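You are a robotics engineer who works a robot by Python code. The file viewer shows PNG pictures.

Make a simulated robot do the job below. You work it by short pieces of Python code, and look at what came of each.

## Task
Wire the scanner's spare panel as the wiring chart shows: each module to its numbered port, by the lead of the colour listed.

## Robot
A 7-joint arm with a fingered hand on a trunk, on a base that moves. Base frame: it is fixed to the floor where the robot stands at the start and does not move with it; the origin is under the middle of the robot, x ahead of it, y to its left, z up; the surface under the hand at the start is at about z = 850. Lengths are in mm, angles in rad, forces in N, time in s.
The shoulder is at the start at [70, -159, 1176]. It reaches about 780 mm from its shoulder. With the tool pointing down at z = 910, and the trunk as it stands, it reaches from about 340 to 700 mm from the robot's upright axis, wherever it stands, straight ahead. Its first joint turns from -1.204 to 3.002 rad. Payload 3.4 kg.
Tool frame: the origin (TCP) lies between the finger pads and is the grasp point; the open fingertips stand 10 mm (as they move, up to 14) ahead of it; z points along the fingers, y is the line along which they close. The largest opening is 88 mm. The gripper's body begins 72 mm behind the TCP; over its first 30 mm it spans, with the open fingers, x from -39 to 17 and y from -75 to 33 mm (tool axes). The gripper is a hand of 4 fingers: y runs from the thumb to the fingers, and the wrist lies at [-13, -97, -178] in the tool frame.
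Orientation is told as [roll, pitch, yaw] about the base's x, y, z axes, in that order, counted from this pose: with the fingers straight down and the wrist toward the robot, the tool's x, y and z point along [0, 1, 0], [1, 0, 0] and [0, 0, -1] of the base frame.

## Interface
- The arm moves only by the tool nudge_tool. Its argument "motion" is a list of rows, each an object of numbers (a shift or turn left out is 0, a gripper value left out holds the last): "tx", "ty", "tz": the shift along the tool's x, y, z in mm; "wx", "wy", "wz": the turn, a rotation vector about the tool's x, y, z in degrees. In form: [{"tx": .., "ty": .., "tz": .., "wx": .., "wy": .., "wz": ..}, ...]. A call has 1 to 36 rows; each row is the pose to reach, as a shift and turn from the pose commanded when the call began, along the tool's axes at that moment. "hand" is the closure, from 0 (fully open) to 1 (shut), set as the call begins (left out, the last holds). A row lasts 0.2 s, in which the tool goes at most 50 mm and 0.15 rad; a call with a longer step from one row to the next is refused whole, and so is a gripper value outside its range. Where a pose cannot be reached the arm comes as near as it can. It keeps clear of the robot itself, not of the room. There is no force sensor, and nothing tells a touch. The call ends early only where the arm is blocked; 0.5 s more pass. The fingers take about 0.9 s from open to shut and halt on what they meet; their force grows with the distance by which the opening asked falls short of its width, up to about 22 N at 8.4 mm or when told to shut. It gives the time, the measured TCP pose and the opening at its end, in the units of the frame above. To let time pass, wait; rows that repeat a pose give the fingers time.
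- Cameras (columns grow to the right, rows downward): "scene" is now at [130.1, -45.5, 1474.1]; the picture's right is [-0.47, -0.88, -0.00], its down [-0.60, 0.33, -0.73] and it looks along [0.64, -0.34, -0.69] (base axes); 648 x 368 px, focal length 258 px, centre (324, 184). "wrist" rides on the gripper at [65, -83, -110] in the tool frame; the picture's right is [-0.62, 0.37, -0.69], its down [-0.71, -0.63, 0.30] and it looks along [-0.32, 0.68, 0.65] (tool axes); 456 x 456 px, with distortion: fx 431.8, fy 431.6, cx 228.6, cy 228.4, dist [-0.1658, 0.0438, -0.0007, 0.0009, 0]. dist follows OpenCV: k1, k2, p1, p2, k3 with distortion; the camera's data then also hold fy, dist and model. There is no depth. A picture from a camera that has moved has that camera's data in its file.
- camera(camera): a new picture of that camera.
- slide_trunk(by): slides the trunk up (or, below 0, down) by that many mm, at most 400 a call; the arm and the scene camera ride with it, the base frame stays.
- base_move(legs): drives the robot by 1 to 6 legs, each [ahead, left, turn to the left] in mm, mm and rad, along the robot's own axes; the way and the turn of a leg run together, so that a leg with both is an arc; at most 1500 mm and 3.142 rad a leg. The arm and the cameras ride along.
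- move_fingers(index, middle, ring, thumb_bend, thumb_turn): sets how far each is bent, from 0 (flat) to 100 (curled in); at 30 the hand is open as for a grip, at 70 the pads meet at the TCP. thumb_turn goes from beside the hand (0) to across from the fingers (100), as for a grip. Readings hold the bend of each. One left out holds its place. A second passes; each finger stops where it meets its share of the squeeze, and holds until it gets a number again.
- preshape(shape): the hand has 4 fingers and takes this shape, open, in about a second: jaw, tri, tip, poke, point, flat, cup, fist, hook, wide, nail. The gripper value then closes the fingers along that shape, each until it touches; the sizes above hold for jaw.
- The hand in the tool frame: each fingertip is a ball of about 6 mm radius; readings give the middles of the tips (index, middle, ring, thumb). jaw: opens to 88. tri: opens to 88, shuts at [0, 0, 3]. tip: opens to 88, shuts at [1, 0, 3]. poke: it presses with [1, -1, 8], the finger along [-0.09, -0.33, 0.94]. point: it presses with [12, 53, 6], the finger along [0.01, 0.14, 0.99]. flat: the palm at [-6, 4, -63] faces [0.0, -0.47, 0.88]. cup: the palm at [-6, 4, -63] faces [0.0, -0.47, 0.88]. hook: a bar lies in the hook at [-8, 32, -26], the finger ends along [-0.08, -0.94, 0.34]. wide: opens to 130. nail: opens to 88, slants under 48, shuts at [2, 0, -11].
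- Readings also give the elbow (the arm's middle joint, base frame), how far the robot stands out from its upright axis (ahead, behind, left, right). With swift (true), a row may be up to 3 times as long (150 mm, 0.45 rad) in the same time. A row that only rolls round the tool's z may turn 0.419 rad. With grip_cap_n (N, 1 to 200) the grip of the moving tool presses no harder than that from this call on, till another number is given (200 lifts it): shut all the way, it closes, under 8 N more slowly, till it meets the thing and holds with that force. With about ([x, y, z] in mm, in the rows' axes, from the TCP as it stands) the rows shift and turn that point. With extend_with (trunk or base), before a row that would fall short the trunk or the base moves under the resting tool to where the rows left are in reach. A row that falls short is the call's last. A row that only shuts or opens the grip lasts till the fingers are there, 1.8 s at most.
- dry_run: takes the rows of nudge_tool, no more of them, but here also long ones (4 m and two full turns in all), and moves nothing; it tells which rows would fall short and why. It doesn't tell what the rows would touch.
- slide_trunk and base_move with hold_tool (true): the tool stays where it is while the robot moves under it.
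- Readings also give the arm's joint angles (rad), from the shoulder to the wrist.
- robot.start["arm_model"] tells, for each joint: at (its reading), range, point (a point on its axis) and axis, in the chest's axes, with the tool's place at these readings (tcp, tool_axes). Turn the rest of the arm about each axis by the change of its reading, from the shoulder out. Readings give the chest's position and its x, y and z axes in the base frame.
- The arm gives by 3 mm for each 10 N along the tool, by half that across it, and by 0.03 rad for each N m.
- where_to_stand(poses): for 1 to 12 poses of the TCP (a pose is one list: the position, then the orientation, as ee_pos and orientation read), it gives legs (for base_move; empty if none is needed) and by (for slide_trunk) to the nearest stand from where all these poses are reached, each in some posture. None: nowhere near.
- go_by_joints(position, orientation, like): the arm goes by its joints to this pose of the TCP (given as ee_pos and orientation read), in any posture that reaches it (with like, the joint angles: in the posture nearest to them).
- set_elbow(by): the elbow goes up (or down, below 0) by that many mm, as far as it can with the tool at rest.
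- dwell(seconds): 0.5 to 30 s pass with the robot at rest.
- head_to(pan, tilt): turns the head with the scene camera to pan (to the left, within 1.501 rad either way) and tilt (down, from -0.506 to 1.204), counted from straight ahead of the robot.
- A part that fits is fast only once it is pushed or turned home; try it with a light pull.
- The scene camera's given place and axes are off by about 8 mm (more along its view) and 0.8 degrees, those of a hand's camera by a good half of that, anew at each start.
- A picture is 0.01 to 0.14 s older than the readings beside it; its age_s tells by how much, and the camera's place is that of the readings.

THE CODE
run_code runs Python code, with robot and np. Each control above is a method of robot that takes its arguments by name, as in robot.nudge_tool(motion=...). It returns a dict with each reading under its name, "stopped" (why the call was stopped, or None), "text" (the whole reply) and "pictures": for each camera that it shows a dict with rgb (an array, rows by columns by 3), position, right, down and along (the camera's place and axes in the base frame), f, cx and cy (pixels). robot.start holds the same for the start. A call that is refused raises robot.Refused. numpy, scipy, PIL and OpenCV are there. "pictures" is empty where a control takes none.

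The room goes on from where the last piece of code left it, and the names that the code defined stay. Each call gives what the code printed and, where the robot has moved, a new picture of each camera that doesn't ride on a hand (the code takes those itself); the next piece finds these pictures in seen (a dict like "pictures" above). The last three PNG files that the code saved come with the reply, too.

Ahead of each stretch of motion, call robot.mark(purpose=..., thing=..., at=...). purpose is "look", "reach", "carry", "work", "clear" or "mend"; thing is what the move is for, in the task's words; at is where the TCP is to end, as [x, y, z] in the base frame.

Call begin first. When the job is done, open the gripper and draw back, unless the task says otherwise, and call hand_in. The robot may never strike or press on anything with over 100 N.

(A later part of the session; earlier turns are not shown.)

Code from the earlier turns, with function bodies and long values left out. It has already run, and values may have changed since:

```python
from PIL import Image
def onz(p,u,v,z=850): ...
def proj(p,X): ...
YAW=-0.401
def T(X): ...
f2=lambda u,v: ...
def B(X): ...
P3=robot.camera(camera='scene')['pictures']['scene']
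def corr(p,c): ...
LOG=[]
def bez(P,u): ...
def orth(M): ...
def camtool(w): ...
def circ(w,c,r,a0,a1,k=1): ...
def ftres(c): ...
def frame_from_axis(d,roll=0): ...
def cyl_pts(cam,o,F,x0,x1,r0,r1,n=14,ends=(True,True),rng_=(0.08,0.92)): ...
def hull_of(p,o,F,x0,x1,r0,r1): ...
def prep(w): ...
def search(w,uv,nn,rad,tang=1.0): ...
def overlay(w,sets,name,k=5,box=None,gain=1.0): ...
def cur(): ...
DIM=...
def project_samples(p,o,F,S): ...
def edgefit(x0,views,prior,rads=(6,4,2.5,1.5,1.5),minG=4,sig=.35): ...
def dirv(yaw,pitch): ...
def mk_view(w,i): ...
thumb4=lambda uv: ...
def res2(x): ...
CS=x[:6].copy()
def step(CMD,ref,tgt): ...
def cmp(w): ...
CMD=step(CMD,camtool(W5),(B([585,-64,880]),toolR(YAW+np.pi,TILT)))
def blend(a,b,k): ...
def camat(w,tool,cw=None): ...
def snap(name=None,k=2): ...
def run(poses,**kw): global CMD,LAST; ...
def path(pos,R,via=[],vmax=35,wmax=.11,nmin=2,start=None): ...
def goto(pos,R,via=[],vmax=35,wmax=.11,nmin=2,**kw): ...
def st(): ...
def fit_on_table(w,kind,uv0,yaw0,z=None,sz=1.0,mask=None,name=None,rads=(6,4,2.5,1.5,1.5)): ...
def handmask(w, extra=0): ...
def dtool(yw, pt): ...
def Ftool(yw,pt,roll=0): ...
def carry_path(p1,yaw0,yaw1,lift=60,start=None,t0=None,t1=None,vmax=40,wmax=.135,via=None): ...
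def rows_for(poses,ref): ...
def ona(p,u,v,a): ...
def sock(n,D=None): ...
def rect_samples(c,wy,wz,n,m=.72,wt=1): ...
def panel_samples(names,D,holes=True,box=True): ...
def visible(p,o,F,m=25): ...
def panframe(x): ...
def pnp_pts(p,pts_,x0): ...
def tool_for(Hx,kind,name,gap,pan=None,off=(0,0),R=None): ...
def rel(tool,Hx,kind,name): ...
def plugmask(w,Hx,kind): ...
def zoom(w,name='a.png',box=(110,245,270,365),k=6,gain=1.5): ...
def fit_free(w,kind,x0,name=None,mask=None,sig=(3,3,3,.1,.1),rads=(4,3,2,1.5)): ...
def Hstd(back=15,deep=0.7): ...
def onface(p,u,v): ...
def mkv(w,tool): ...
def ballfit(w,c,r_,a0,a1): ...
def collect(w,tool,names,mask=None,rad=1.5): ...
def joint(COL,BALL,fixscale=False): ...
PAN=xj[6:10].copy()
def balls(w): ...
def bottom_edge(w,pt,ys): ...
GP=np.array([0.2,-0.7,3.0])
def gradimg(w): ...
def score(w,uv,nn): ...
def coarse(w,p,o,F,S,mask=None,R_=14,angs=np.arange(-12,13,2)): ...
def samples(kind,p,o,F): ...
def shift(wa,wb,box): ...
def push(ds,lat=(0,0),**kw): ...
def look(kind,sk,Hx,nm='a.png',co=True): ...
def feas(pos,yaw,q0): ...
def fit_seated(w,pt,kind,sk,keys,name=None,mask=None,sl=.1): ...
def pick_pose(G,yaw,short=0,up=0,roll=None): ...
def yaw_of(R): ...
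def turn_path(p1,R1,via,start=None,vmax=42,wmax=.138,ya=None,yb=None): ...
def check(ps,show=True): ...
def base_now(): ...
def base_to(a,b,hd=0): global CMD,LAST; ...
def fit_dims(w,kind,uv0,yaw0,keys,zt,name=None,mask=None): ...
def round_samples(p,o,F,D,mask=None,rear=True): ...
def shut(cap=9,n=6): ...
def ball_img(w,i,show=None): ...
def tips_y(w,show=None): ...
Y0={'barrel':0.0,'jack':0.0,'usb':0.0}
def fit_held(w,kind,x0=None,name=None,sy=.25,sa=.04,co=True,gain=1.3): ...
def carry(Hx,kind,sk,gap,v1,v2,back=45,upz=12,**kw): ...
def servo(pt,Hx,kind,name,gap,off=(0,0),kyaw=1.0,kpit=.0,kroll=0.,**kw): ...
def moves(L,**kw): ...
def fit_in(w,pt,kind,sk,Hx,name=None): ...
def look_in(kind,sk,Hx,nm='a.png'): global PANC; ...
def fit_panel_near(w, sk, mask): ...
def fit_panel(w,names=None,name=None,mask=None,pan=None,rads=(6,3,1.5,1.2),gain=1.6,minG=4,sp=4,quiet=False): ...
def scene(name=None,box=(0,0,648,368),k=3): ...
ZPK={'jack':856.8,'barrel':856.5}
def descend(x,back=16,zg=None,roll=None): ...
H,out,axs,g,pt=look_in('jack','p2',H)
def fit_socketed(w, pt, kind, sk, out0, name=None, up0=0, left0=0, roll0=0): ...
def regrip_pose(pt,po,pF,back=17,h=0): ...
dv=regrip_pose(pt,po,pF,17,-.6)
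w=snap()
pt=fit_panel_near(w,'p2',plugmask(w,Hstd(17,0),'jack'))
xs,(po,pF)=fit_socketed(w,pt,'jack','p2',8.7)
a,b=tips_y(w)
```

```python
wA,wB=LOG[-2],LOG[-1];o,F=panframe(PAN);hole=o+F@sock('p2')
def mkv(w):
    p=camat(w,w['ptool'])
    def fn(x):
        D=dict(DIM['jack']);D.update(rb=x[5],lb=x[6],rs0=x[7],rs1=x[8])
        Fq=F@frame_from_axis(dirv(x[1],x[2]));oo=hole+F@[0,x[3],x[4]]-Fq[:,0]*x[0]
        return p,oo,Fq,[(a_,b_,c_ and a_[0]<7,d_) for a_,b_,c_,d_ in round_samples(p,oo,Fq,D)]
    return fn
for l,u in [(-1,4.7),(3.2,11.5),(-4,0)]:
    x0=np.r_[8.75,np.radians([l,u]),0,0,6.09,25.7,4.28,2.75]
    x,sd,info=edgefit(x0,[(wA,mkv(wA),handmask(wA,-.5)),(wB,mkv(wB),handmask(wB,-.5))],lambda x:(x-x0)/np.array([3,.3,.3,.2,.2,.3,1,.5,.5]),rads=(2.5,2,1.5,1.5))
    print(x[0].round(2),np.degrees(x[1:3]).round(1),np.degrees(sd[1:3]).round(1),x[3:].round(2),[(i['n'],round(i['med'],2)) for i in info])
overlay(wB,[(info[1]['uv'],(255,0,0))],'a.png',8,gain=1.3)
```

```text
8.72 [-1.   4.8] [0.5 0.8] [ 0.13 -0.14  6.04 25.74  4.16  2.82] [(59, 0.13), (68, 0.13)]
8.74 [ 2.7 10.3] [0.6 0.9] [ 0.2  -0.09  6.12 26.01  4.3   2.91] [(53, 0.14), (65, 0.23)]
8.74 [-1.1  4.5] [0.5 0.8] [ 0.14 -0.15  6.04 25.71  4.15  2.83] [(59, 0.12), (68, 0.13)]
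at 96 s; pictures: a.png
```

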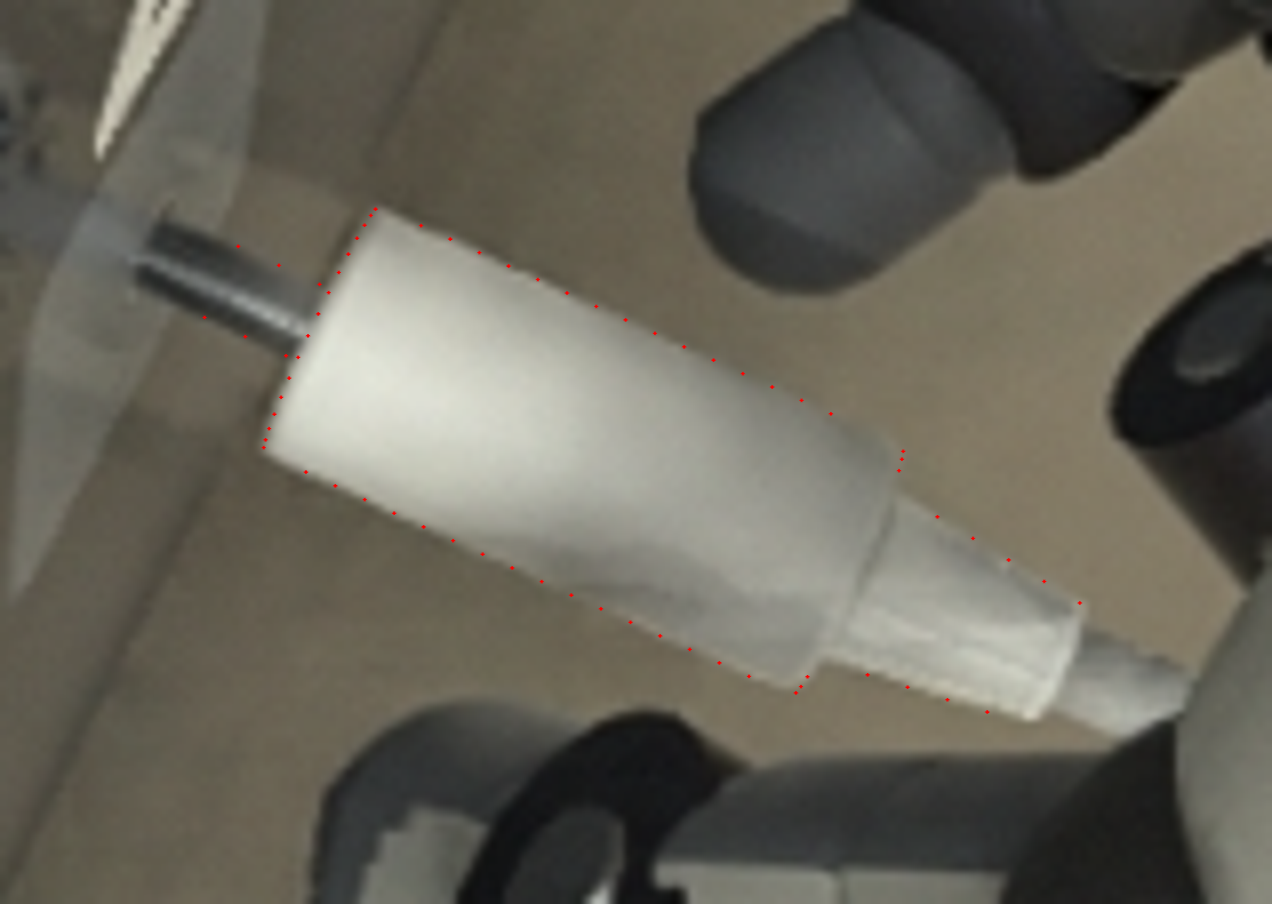

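```python
DIM['jack'].update(rb=6.04,lb=25.72,rs0=4.16,rs1=2.82)
Fq=F@frame_from_axis(dirv(x[1],x[2]));po=hole+F@[0,x[3],x[4]]-Fq[:,0]*x[0];pt=wB['ptool']
print('mid in plug',Fq.T@(pt[0]+pt[1]@((a+b)/2)-po))
def toH(pt,po,Fq,kind):
    d=pt[1].T@Fq[:,0];Hx=np.r_[pt[1].T@(po-pt[0]),np.arcsin(d[1]),np.arctan2(d[2],d[0])]
    if kind=='usb':
        M=Ftool(*Hx[3:]).T@pt[1].T@Fq;Hx=np.r_[Hx,np.arctan2(M[2,1],M[1,1])]
    return Hx
H=toH(pt,po,Fq,'jack')
run([CMD]*3,hand=1.0,grip_cap_n=200);st()
H,out,axs,g,pt=look_in('jack','p2',H)
```

```text
mid in plug [-16.783   0.757   0.289]
t 97.6 cmd [878.3  -5.9 900.4] ee-cmd [ 0.9  1.1 -0.3] [-0.003 -0.002  0.002] gap 5.5 tips [0.7, 8.7, 2.8] [0.3, -9.8, 2.6] q [ 1.6   0.01  0.93  1.    1.13  1.44 -0.12]
hand vs cmd [0.1 0.7 0.6] n (339, 0.16)
IN: out 8.5 (depth 5.7) hole off [-0.16  0.2 ] axis left,up [-0.   6.5] roll -0.7 mid in plug [-16.9   0.1   1. ] mid vs hole axis [ 0.3 -2.1] span 17.7 n 42 med 0.19
at 98 s; pictures: scene, a.png
```

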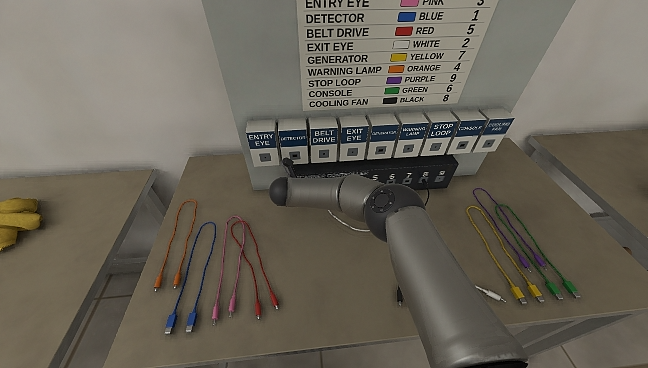

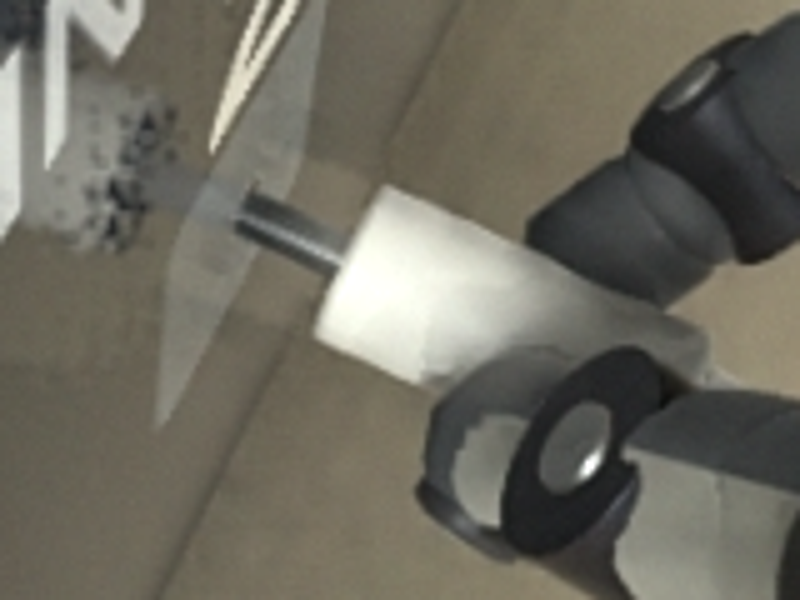

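```python
robot.mark(purpose='work',thing='white plug into port 2',at=B([890,-6,903.5]).tolist())
moves([(.5,0,2.0),(2,0,3.0),(4,0,3.2),(6,0,3.2)]);st()
H,out,axs,g,pt=look_in('jack','p2',H)
```

```text
t 98.7 cmd [884.3  -5.9 903.6] ee-cmd [-3.7 -0.8 -0.5] [-0.003  0.001  0.001] gap 5.5 tips [1.3, 9.0, 3.5] [-0.8, -9.1, 1.9] q [ 1.59  0.    0.93  0.97  1.14  1.44 -0.14]
hand vs cmd [-2.9 -0.5  0.1] n (340, 0.18)
IN: out 6.8 (depth 7.4) hole off [ 0.22 -0.06] axis left,up [1.9 1.6] roll -0.5 mid in plug [-16.2   0.3   1.2] mid vs hole axis [-0.7  0.6] span 18.4 n 42 med 0.15
at 99 s; pictures: scene, a.png
```

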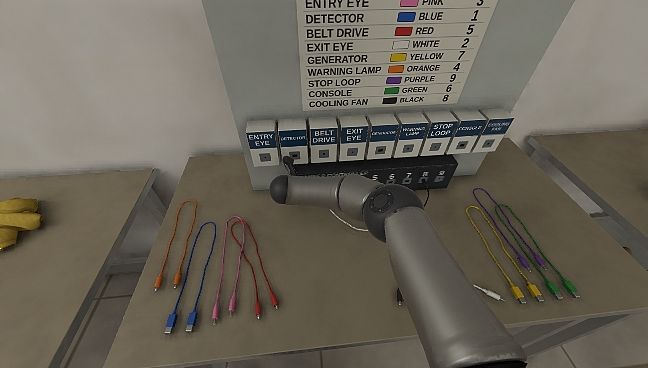

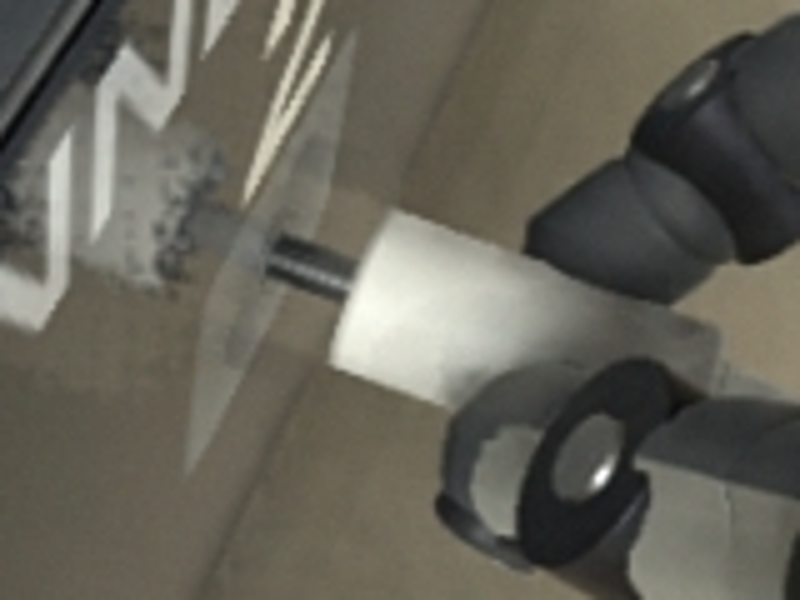

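```python
moves([(1,.9,.6),(2.5,1.1,.6),(4,1.2,.6)]);st()
H,out,axs,g,pt=look_in('jack','p2',H)
```

```text
t 99.8 cmd [888.3  -4.7 904.2] ee-cmd [-6.2 -0.4 -0.2] [-0.006  0.002 -0.002] gap 4.8 tips [1.0, 8.4, 3.2] [-0.8, -9.1, 1.9] q [ 1.58 -0.01  0.93  0.94  1.14  1.43 -0.16]
hand vs cmd [-4.7 -0.8  0. ] n (337, 0.19)
IN: out 5.4 (depth 8.8) hole off [0.16 0.05] axis left,up [-1.6 -1.8] roll -0.3 mid in plug [-15.4  -0.3   0.5] mid vs hole axis [0.1 1.1] span 17.8 n 34 med 0.23
at 100 s; pictures: scene, a.png
```

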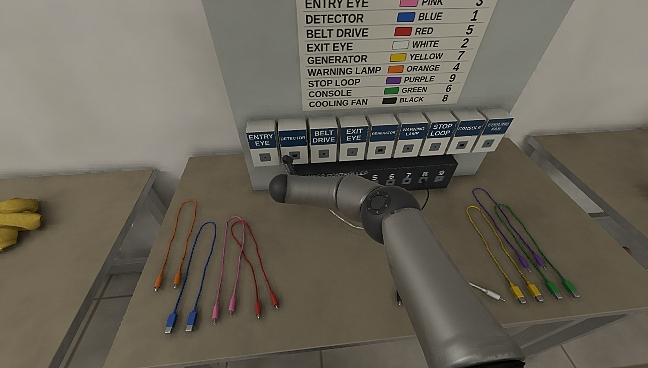

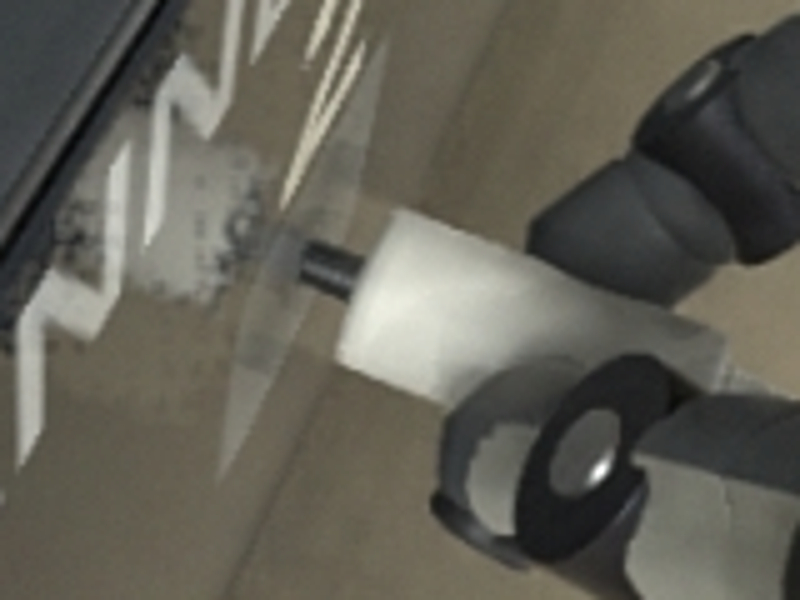

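```python
moves([(.3,-.6,-.7),(.6,.3,-1.0),(1,.6,-.2),(1,-.2,-.4)]);st()
H,out,axs,g,pt=look_in('jack','p2',H)
```

```text
t 100.7 cmd [889.3  -4.9 903.8] ee-cmd [-6.7  0.   0.2] [-0.006  0.002 -0.002] gap 4.8 tips [1.0, 10.2, 5.0] [-0.8, -9.1, 1.9] q [ 1.58 -0.01  0.93  0.93  1.15  1.43 -0.17]
hand vs cmd [-5.2 -0.4 -0.6] n (335, 0.2)
IN: out 5.0 (depth 9.2) hole off [-0.18  0.41] axis left,up [-1.1 -0.2] roll -0.6 mid in plug [-15.4  -0.4   0.5] mid vs hole axis [0.2 0.1] span 18.0 n 36 med 0.27
at 101 s; pictures: scene, a.png
```

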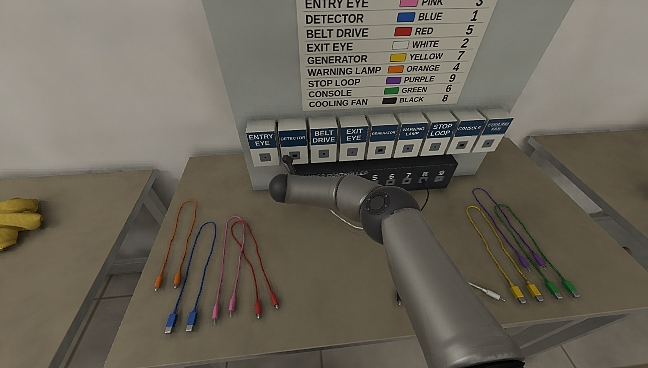

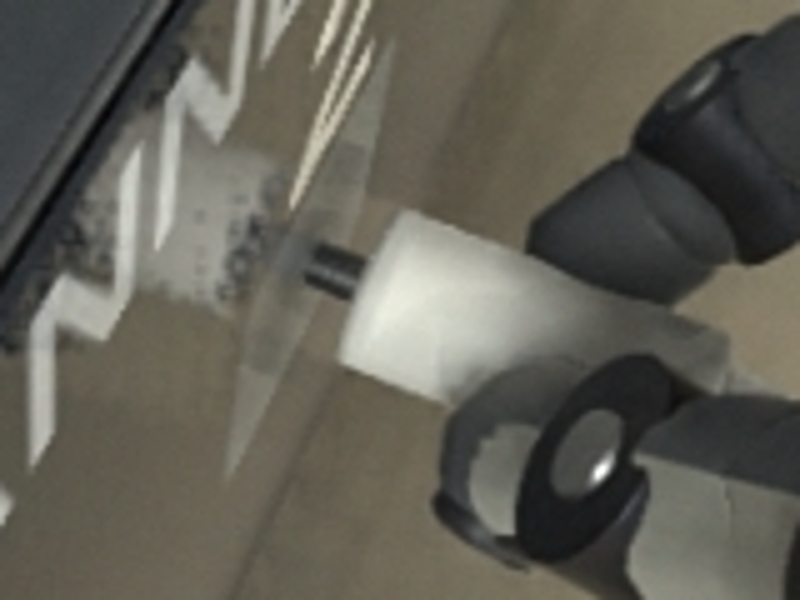

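```python
moves([(1.5,0,.2),(3,0,.3)]);st()
H,out,axs,g,pt=look_in('jack','p2',H)
```

```text
t 101.5 cmd [892.3  -4.9 904.1] ee-cmd [-6.9 -0.8  0.7] [-0.005  0.004 -0.   ] gap 5.4 tips [1.0, 10.2, 5.0] [-0.1, -7.9, 1.9] q [ 1.58 -0.02  0.93  0.91  1.15  1.43 -0.18]
hand vs cmd [-7.  -0.3 -0.5] n (325, 0.21)
IN: out 4.0 (depth 10.2) hole off [-0.22 -0.08] axis left,up [2.6 8.5] roll -1.6 mid in plug [-14.9   0.7   3.3] mid vs hole axis [0.2 0.5] span 18.0 n 25 med 0.31
at 102 s; pictures: scene, a.png
```

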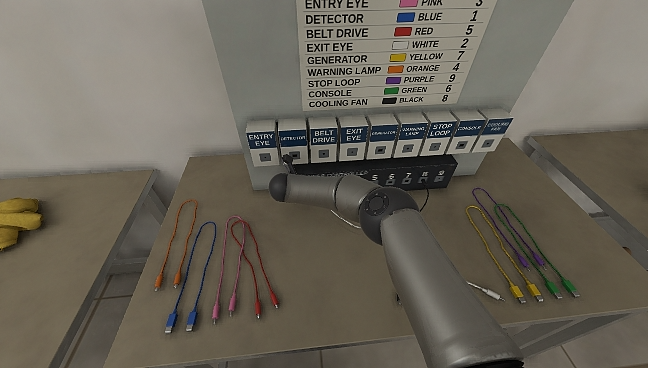

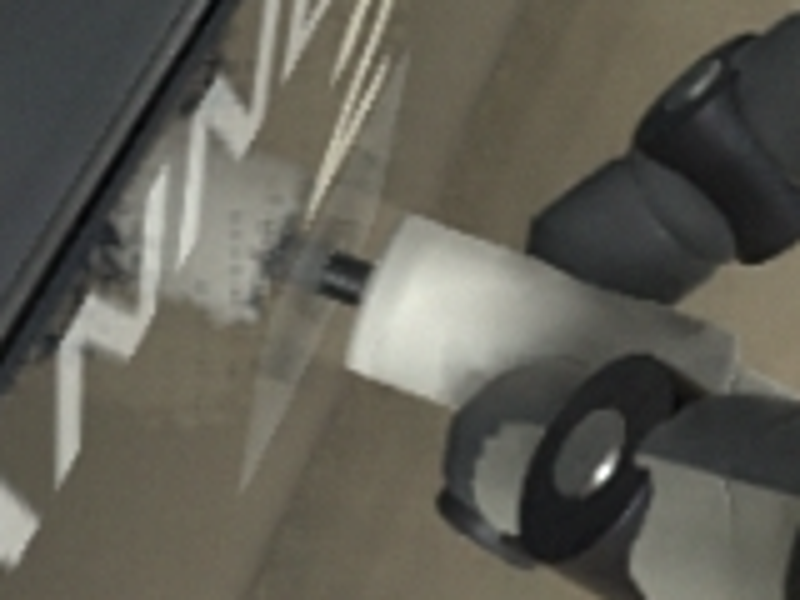

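```python
Hkeep=H.copy()
moves([(-1,.7,.8),(-1,1.4,1.6)]);st()
w=snap();pt=fit_panel_near(w,'p2',plugmask(w,H,'jack'));zoom(w,k=5)
print(T(camat(w,pt)['position']))
```

```text
t 102.4 cmd [891.3  -3.5 905.7] ee-cmd [-5.5 -0.8 -0. ] [-0.005  0.004 -0.003] gap 4.4 tips [1.6, 10.0, 3.2] [-0.1, -7.9, 1.9] q [ 1.58 -0.02  0.93  0.9   1.15  1.43 -0.18]
hand vs cmd [-5.4 -1.  -1.4] n (335, 0.22)
[ 885.109   81.833 1031.758]
at 102 s; pictures: scene, a.png
```

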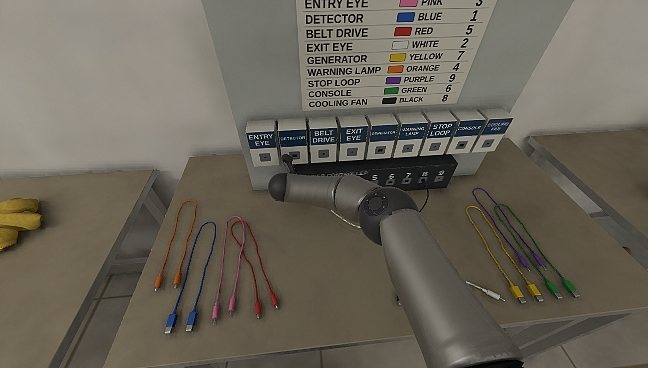

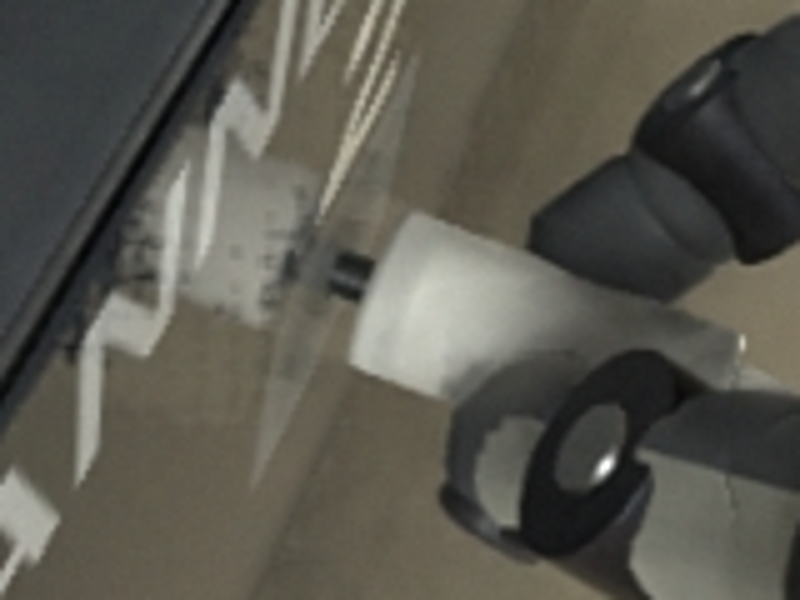

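```python
def quick(sk,kind='jack',nm='a.png'):
    w=snap();pt=fit_panel_near(w,sk,plugmask(w,H,kind));o,F=panframe(PAN)
    print('grip point vs hole (in,left,up)',(F.T@(pt[0]+pt[1]@GP-o)-sock(sk)).round(2));
    if nm:zoom(w,nm,k=5)
    return w,pt
moves([(0,-.9,-.9),(0,-1.8,-1.8),(0,-2.4,-2.6)]);st()
w,pt=quick('p2')
```

```text
t 103.5 cmd [891.3  -5.9 903.1] ee-cmd [-4.8  0.3  0.9] [-0.004  0.     0.002] gap 4.8 tips [0.0, 9.1, 4.2] [0.0, -7.7, 1.7] q [ 1.58 -0.02  0.93  0.91  1.15  1.42 -0.18]
hand vs cmd [-4.3  0.5 -0. ] n (331, 0.25)
grip point vs hole (in,left,up) [-16.67   0.74  -0.33]
at 104 s; pictures: scene, a.png
```

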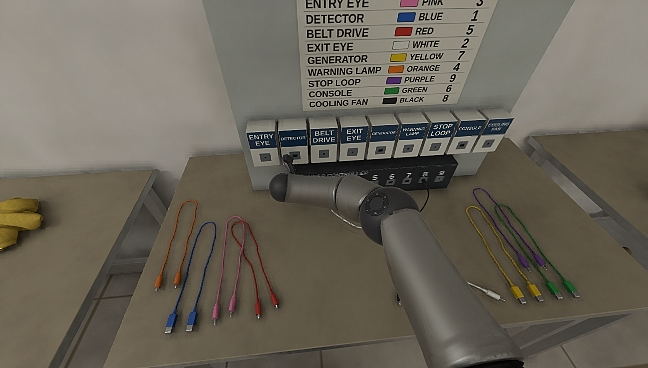

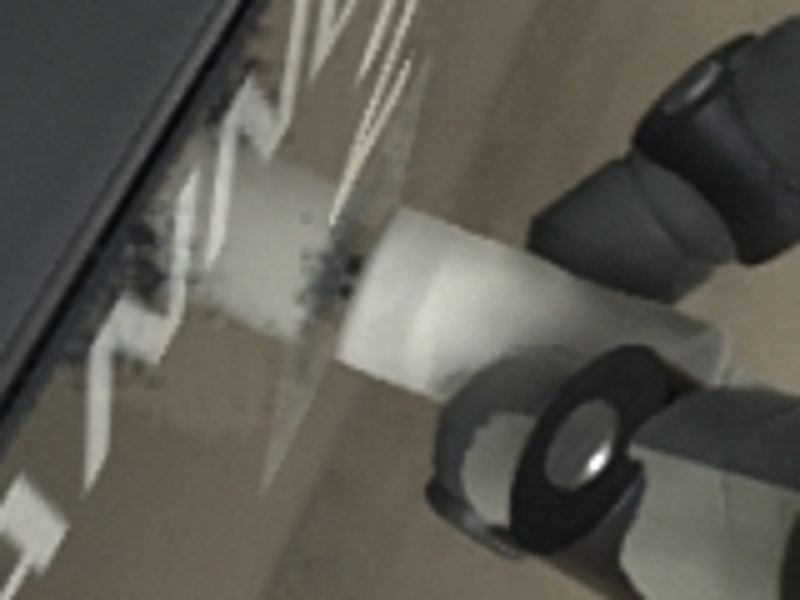

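```python
moves([(.7,-.5,-.4),(1.5,-.9,-.8),(1.5,-.3,-.3)]);st()
w,pt=quick('p2');print(T(camat(w,pt)['position']))
```

```text
t 104.2 cmd [892.8  -6.2 902.8] ee-cmd [-4.2 -1.3  0.4] [-0.003 -0.001 -0.   ] gap 5.0 tips [0.0, 9.1, 4.2] [0.0, -7.7, 1.7] q [ 1.57 -0.02  0.93  0.9   1.15  1.42 -0.18]
hand vs cmd [-4.2  0.4 -0.8] n (331, 0.26)
grip point vs hole (in,left,up) [-15.01   0.34  -1.37]
[ 887.05    80.67  1029.393]
at 104 s; pictures: scene, a.png
```

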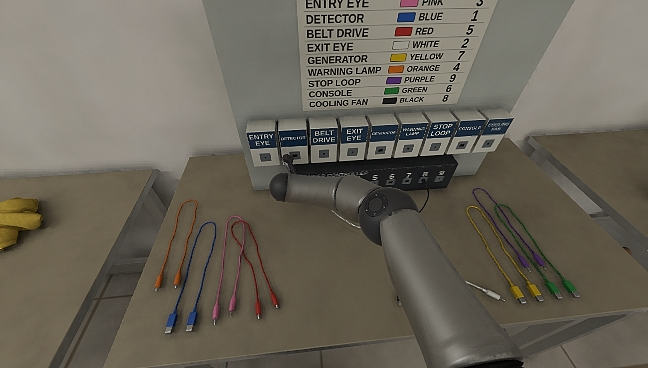

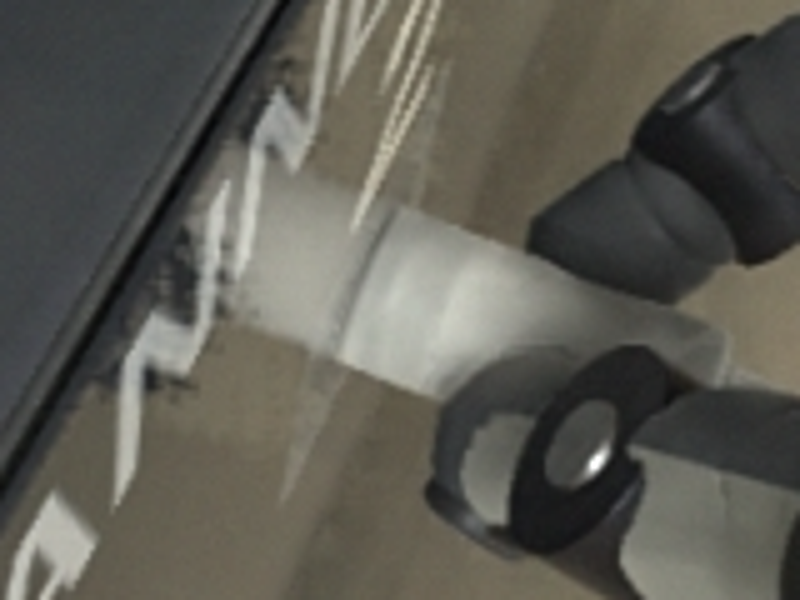

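```python
moves([(1.5,0,0),(-2,0,0),(-5.3,0,0)]);st()
w,pt=quick('p2')
```

```text
t 105.4 cmd [887.5  -6.2 902.8] ee-cmd [0.6 1.4 0.3] [-0.005 -0.001  0.002] gap 5.0 tips [0.0, 9.1, 4.2] [1.0, -8.9, 2.0] q [ 1.58 -0.01  0.93  0.93  1.14  1.42 -0.16]
hand vs cmd [-0.1 -0.  -0.4] n (327, 0.26)
grip point vs hole (in,left,up) [-16.25  -0.03  -1.06]
at 105 s; pictures: scene, a.png
```

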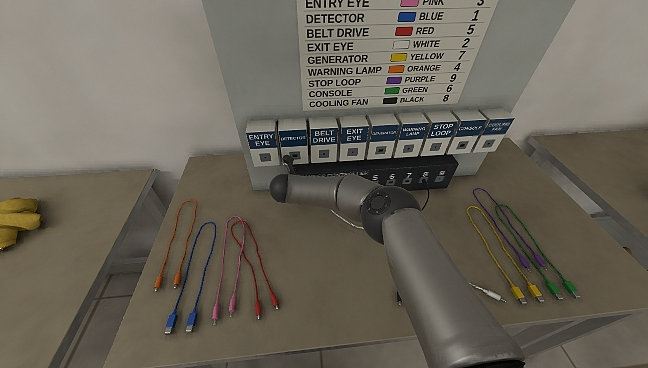

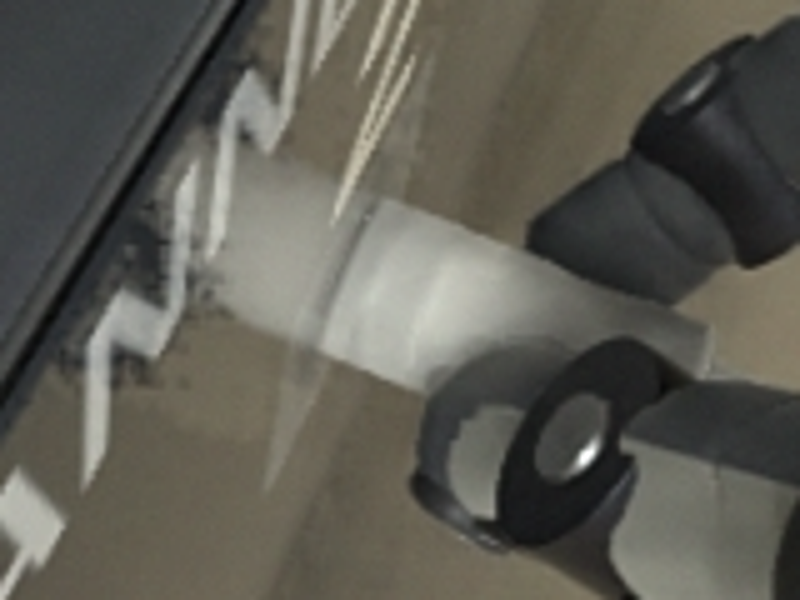

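```python
def release(sk,kind,hand=0.62,dz=32,da=-45,ret=1.2,nm='a.png'):
    Fp=panframe(PAN)[1];c0=CMD[0]+Fp[:,0]*ret;R=CMD[1]
    robot.mark(purpose='clear',thing='plug in '+sk,at=(c0+Fp@[da,0,dz]).tolist())
    ps=[(c0,R)]*2;ps+=path(c0+Fp@[da,0,dz],R,via=[c0+Fp@[-6,0,16]],vmax=20,start=ps[-1])
    run(ps,hand=hand);st()
    w=snap();pt=fit_panel(w,rads=(5,3,1.5,1.2));xs,_=fit_socketed(w,pt,kind,sk,0,nm);return w,pt
moves([(-1.4,0,0)]);st()
w,pt=release('p2','jack')
fit_seated(w,pt,'jack','p2',['rb','lb'])
```

```text
t 106.0 cmd [886.1  -6.2 902.8] ee-cmd [ 1.5  1.2 -0.1] [-0.006 -0.002  0.005] gap 5.1 tips [0.0, 9.1, 4.2] [1.0, -8.9, 2.0] q [ 1.59 -0.    0.93  0.94  1.14  1.42 -0.16]
t 107.9 cmd [842.3  -6.2 934.8] ee-cmd [ 0.3 -1.2  1.3] [-0.004 -0.003  0.005] gap 33.6 tips [-0.8, 23.5, 3.2] [1.0, -24.5, 1.6] q [ 1.74  0.12  0.94  1.31  1.16  1.54 -0.01]
panel p1 p9 tool corr [0.01 0.24 0.57] [-0.003 -0.002  0.001] sd [0.09 0.07 0.21] n,med (341, 0.07)
socketed out -0.2 axis left,up [2.9 6.3] sd [0.5 0.8] off [-0.   -0.21] 64 0.13
seated [ 0.    0.07 -0.04] [-0.5 -0.2] {'rb': np.float64(5.96), 'lb': np.float64(25.6)} 48 0.11
at 108 s; pictures: scene, a.png
```

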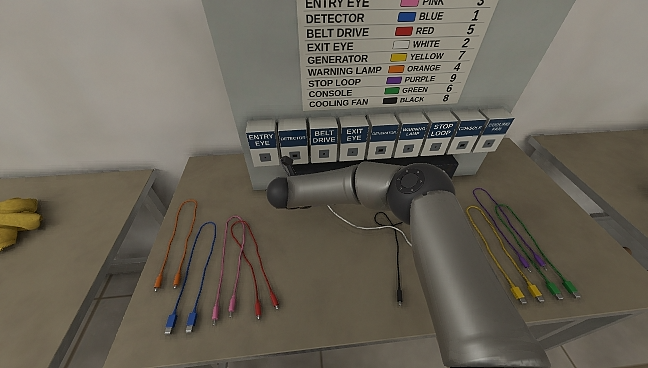

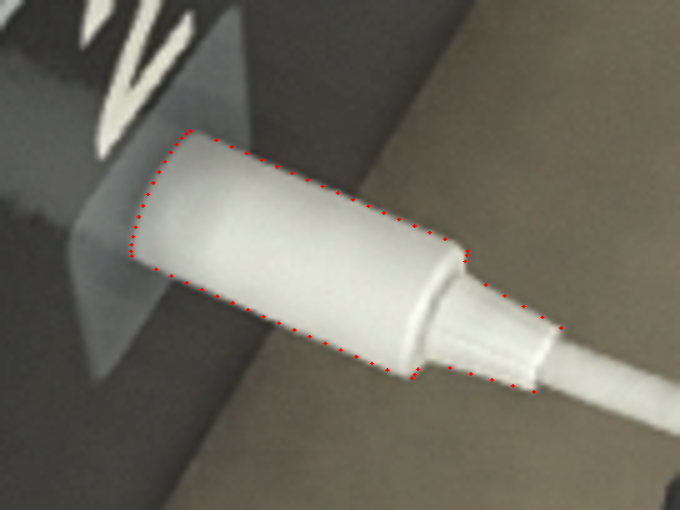

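```python
DIM['jack'].update(rb=6.0,lb=25.65)
ims=[robot.camera(camera='scene')['pictures']['scene']['rgb'].astype(float) for i in range(6)]
av=np.mean(ims,0)
Image.fromarray(np.clip(av*1.5,0,255).astype(np.uint8)).crop((212,205,267,270)).resize((880,1040),Image.BICUBIC).save('a.png')
Image.fromarray(np.clip(P3['rgb']*1.5,0,255).astype(np.uint8)).crop((190,198,245,263)).resize((880,1040),Image.BICUBIC).save('b.png')
```

```text
at 108 s; pictures: a.png, b.png
```

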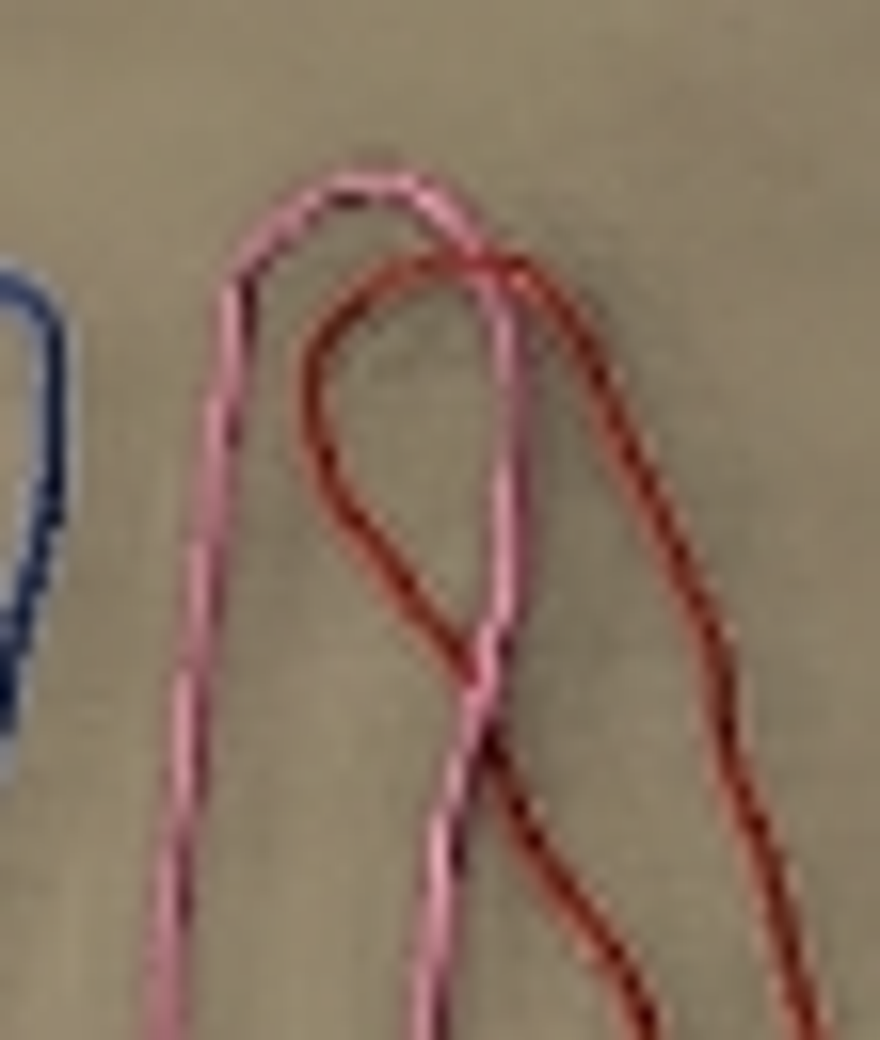

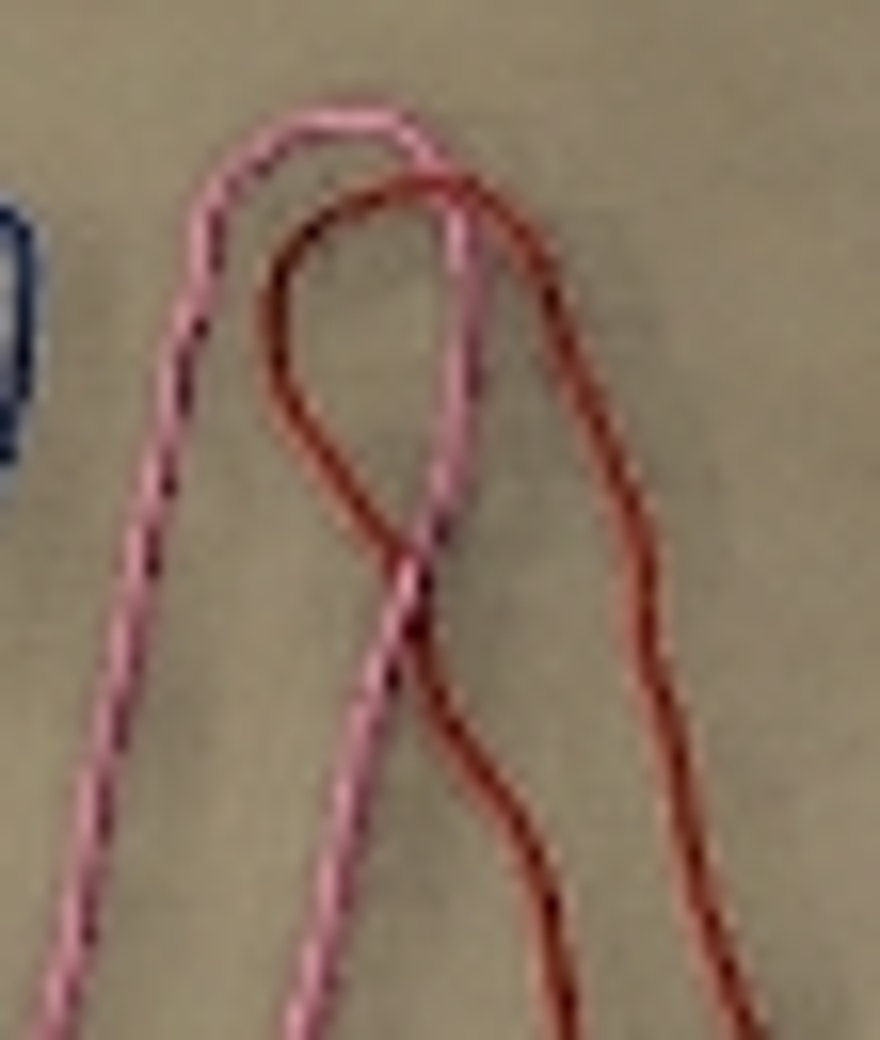

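```python
def from_scene(pc,rear,tip,k=1,lp=9):
    a=T(onz(pc,(rear[0]+.5)/k-.5,(rear[1]+.5)/k-.5,854));b=T(onz(pc,(tip[0]+.5)/k-.5,(tip[1]+.5)/k-.5,854))
    d=(b-a)/np.linalg.norm(b-a);yaw=np.arctan2(d[1],d[0]);yaw+=2*np.pi*(yaw<-1.3)
    o=b-d*lp;o[2]=856.5;print('scene: front',o.round(1),'yaw',round(np.degrees(yaw)),'len',round(np.linalg.norm(b-a)));return np.r_[o,yaw]
x=from_scene(corr(P3,CS),(719,826),(734,871),3)
def approach(x,name,stand=None,short=55,up=8,via=None,hand=None,back=16):
    G=x[:3]-dirv(x[3],0)*back;p1,R1=pick_pose(G,x[3],short=short,up=up)
    sh=np.zeros(3) if stand is None else B([*(np.array(stand)-base_now()),0])
    v=[CMD[0]+B([-90,0,60]),p1-sh+B([30,0,70])] if via is None else [B(v_) for v_ in via]
    ps=turn_path(p1-sh,R1,v)
    wr=np.array([T(p_+R_@[-13,-97,-178]) for p_,R_ in ps]);print('wrist max a',wr[:,0].max().round())
    if not check(ps):return False
    robot.mark(purpose='reach',thing=name,at=B(G).tolist())
    run(ps,**({} if hand is None else dict(hand=hand)))
    if stand is not None:base_to(*stand)
    st();return True
def find(x,kind,name='b.png',z=None,sz=2.0):
    w=snap();p=camat(w,w['tool']);o=B(x[:3]);F=frame_from_axis(dirv(YAW+x[3],0));mk=handmask(w)
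    o2,F2=coarse(w,p,o,F,samples(kind,p,o,F),mk,R_=24,angs=np.arange(-16,17,2))
    z=z or ZPK[kind];a=T(onz(p,*proj(p,o2)[0],z));b=T(onz(p,*proj(p,o2-F2[:,0]*25)[0],z));yaw=np.arctan2(*(a-b)[1::-1]);yaw+=2*np.pi*(yaw<-1.3)
    x0=np.r_[a,yaw,0]
    if kind=='usb':x0=np.r_[x0,0]
    def fn(x):
        o=B(x[:3]);F=frame_from_axis(dirv(YAW+x[3],x[4]),x[5] if len(x)>5 else 0);return p,o,F,samples(kind,p,o,F)
    x,sd,info=edgefit(x0,[(w,fn,mk)],lambda x:(x-x0)/np.array([10,10,sz,.3,.02,.03])[:len(x)],rads=(3,2.5,1.5,1.5))
    if name:overlay(w,[(info[0]['uv'],(255,0,0))],name,2,box=[0,0,456,456])
    print('plug',x[:3].round(1),'yaw,pitch',np.degrees(x[3:]).round(1),'n',info[0]['n'],'med',round(info[0]['med'],2));return x
if approach(x,'red lead, first plug'):x=find(x,'barrel')
```

```text
scene: front [579.1 139.6 856.5] yaw 203 len 43
wrist max a 762.0
29 rows; every row is in reach | model end q [ 1.75 -0.13  0.68  1.02 -0.01 -1.33 -1.28] margin 0.27
t 114.2 cmd [623.4 161.7 911.8] ee-cmd [-0.7  0.8  1.5] [ 0.002  0.004 -0.001] gap 33.6 tips [-0.8, 23.5, 3.2] [1.0, -24.5, 1.6] q [ 1.75 -0.13  0.68  1.02 -0.   -1.34 -1.28]
plug [579.8 134.3 856.5] yaw,pitch [201.7  -0.2] n 74 med 0.4
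at 114 s; pictures: scene, b.png
```

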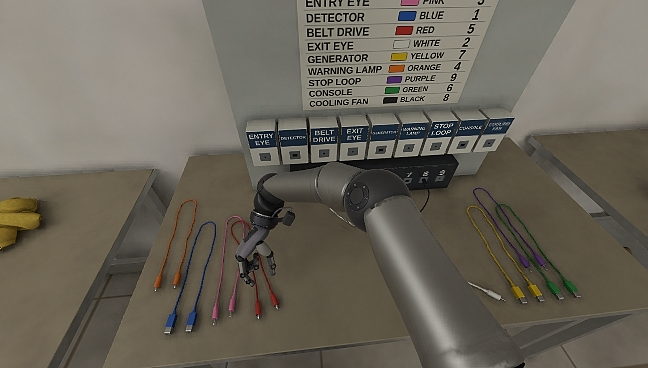

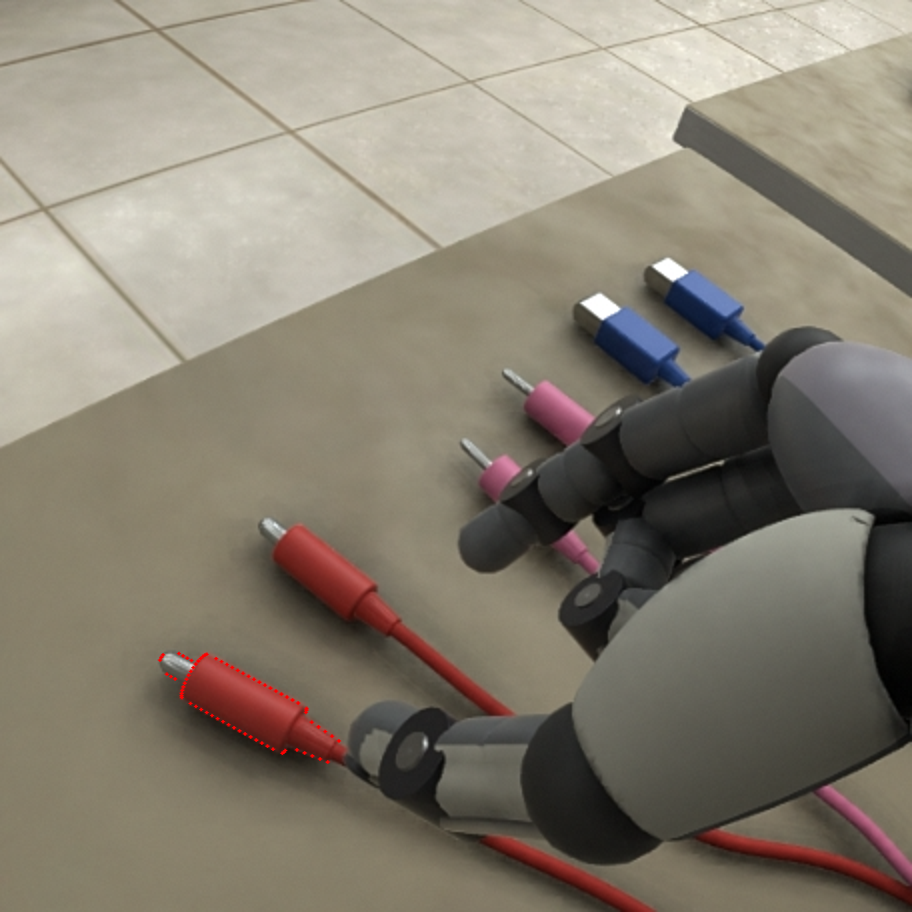

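```python
w=LOG[-1]
DIM['red']=dict(DIM['barrel']);Y0['red']=0;ZPK['red']=856.5
xa=fit_dims(w,'red',f2(195,676),x[3],['rb','lb','lp','rs0','rs1'],850.7,'a.png',handmask(w));xb=fit_dims(w,'red',f2(286,542),np.pi+.05,['rb','lb','lp','rs0','rs1'],850.7,'b.png')
```

```text
[580.017 134.326   3.523] {'rb': np.float64(5.95), 'lb': np.float64(25.5), 'lp': np.float64(8.66), 'rs0': np.float64(4.22), 'rs1': np.float64(2.35)} 73 0.14
[563.255 173.912   3.3  ] {'rb': np.float64(5.92), 'lb': np.float64(23.49), 'lp': np.float64(8.68), 'rs0': np.float64(4.25), 'rs1': np.float64(2.77)} 73 0.13
at 114 s; pictures: a.png, b.png
```

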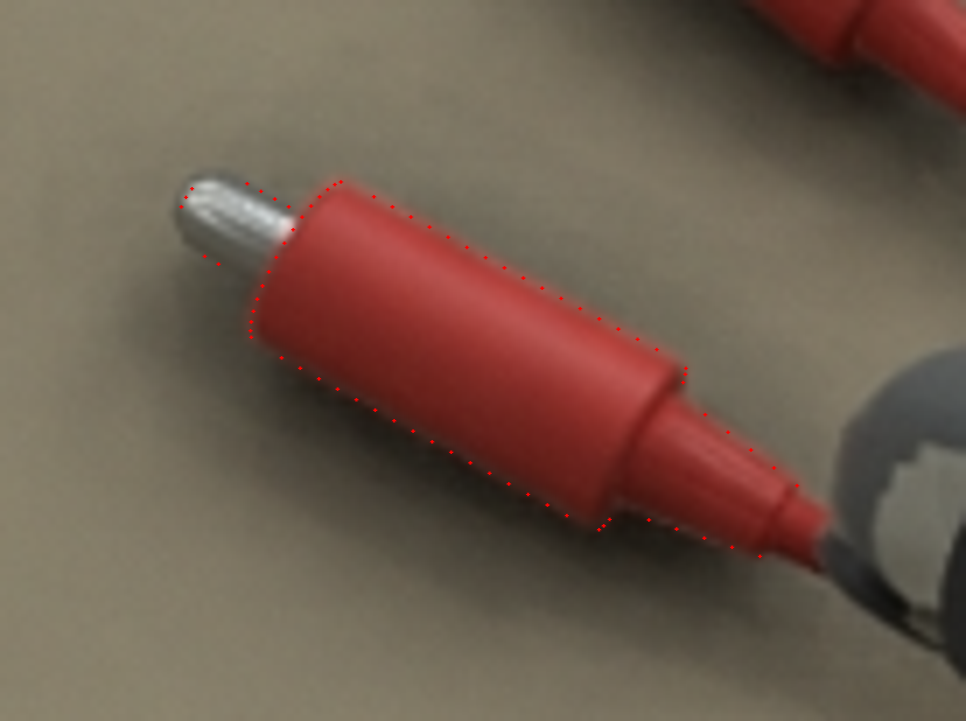

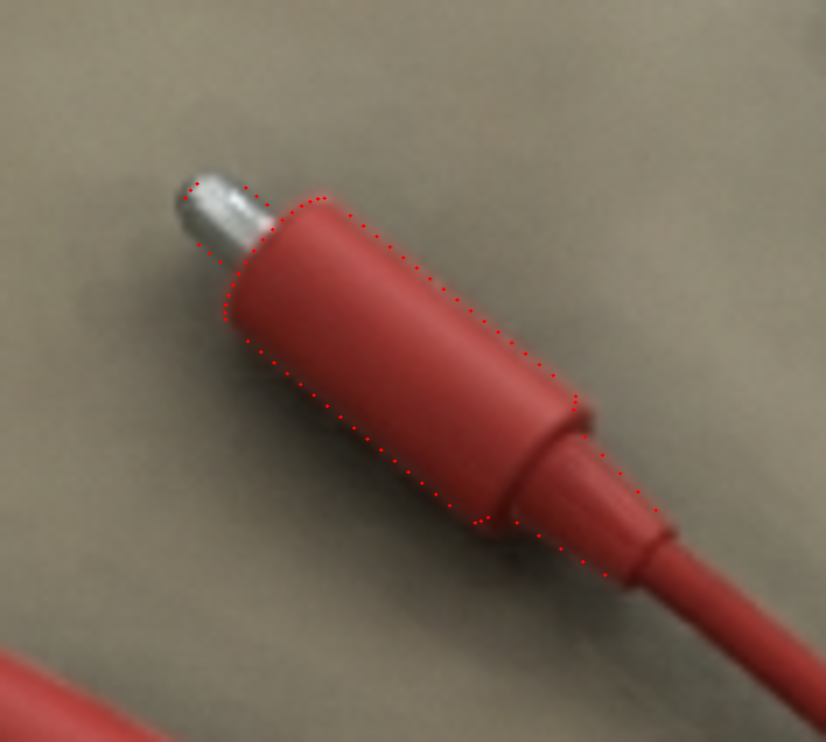

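```python
DIM['red'].update(rb=5.95,lb=25.7,lp=9.1,rs0=4.2,rs1=2.6)
x=np.r_[xa[:2],856.5,xa[2]]
descend(x,zg=855.6)
shut(cap=9,n=5);w=snap();H=fit_held(w,'red',name='a.png')
robot.mark(purpose='carry',thing='red lead, first plug to port 5',at=tool_for(H,'red','p5',-9)[0].tolist())
run([(CMD[0]+[0,0,z_],CMD[1]) for z_ in (2,4.5,8,12)]);st()
w=snap();H=fit_held(w,'red',H,name='b.png')
```

```text
t 115.8 cmd [596.3 141.7 857.9] ee-cmd [-1.2 -0.   3. ] [0.003 0.001 0.002] gap 33.7 tips [1.0, 21.9, 2.5] [1.0, -24.5, 1.6] q [ 1.7  -0.08  0.64  1.17 -0.03 -1.17 -1.34]
t 118.9 cmd [596.3 141.7 857.9] ee-cmd [-1.4  0.4  2.1] [0.001 0.    0.004] gap 7.8 tips [0.5, 6.4, 2.7] [0.3, -11.6, 0.7] q [ 1.7  -0.08  0.64  1.17 -0.03 -1.17 -1.34]
held [12.09 -2.52 13.45] yaw,pitch(,roll) [-0.6  2.7] mid in plug [-15.6  -0.1   1.3] span 19.6 n 40 med 0.23
t 120.2 cmd [596.3 141.7 869.9] ee-cmd [-1.   0.1  1.1] [0.001 0.    0.004] gap 7.9 tips [0.8, 8.7, 3.4] [0.1, -12.7, 1.7] q [ 1.73 -0.07  0.65  1.2  -0.03 -1.17 -1.33]
held [12.12 -2.01 13.31] yaw,pitch(,roll) [1.6 1. ] mid in plug [-15.8   0.    1.7] span 20.5 n 46 med 0.13
at 120 s; pictures: scene, a.png, b.png
```

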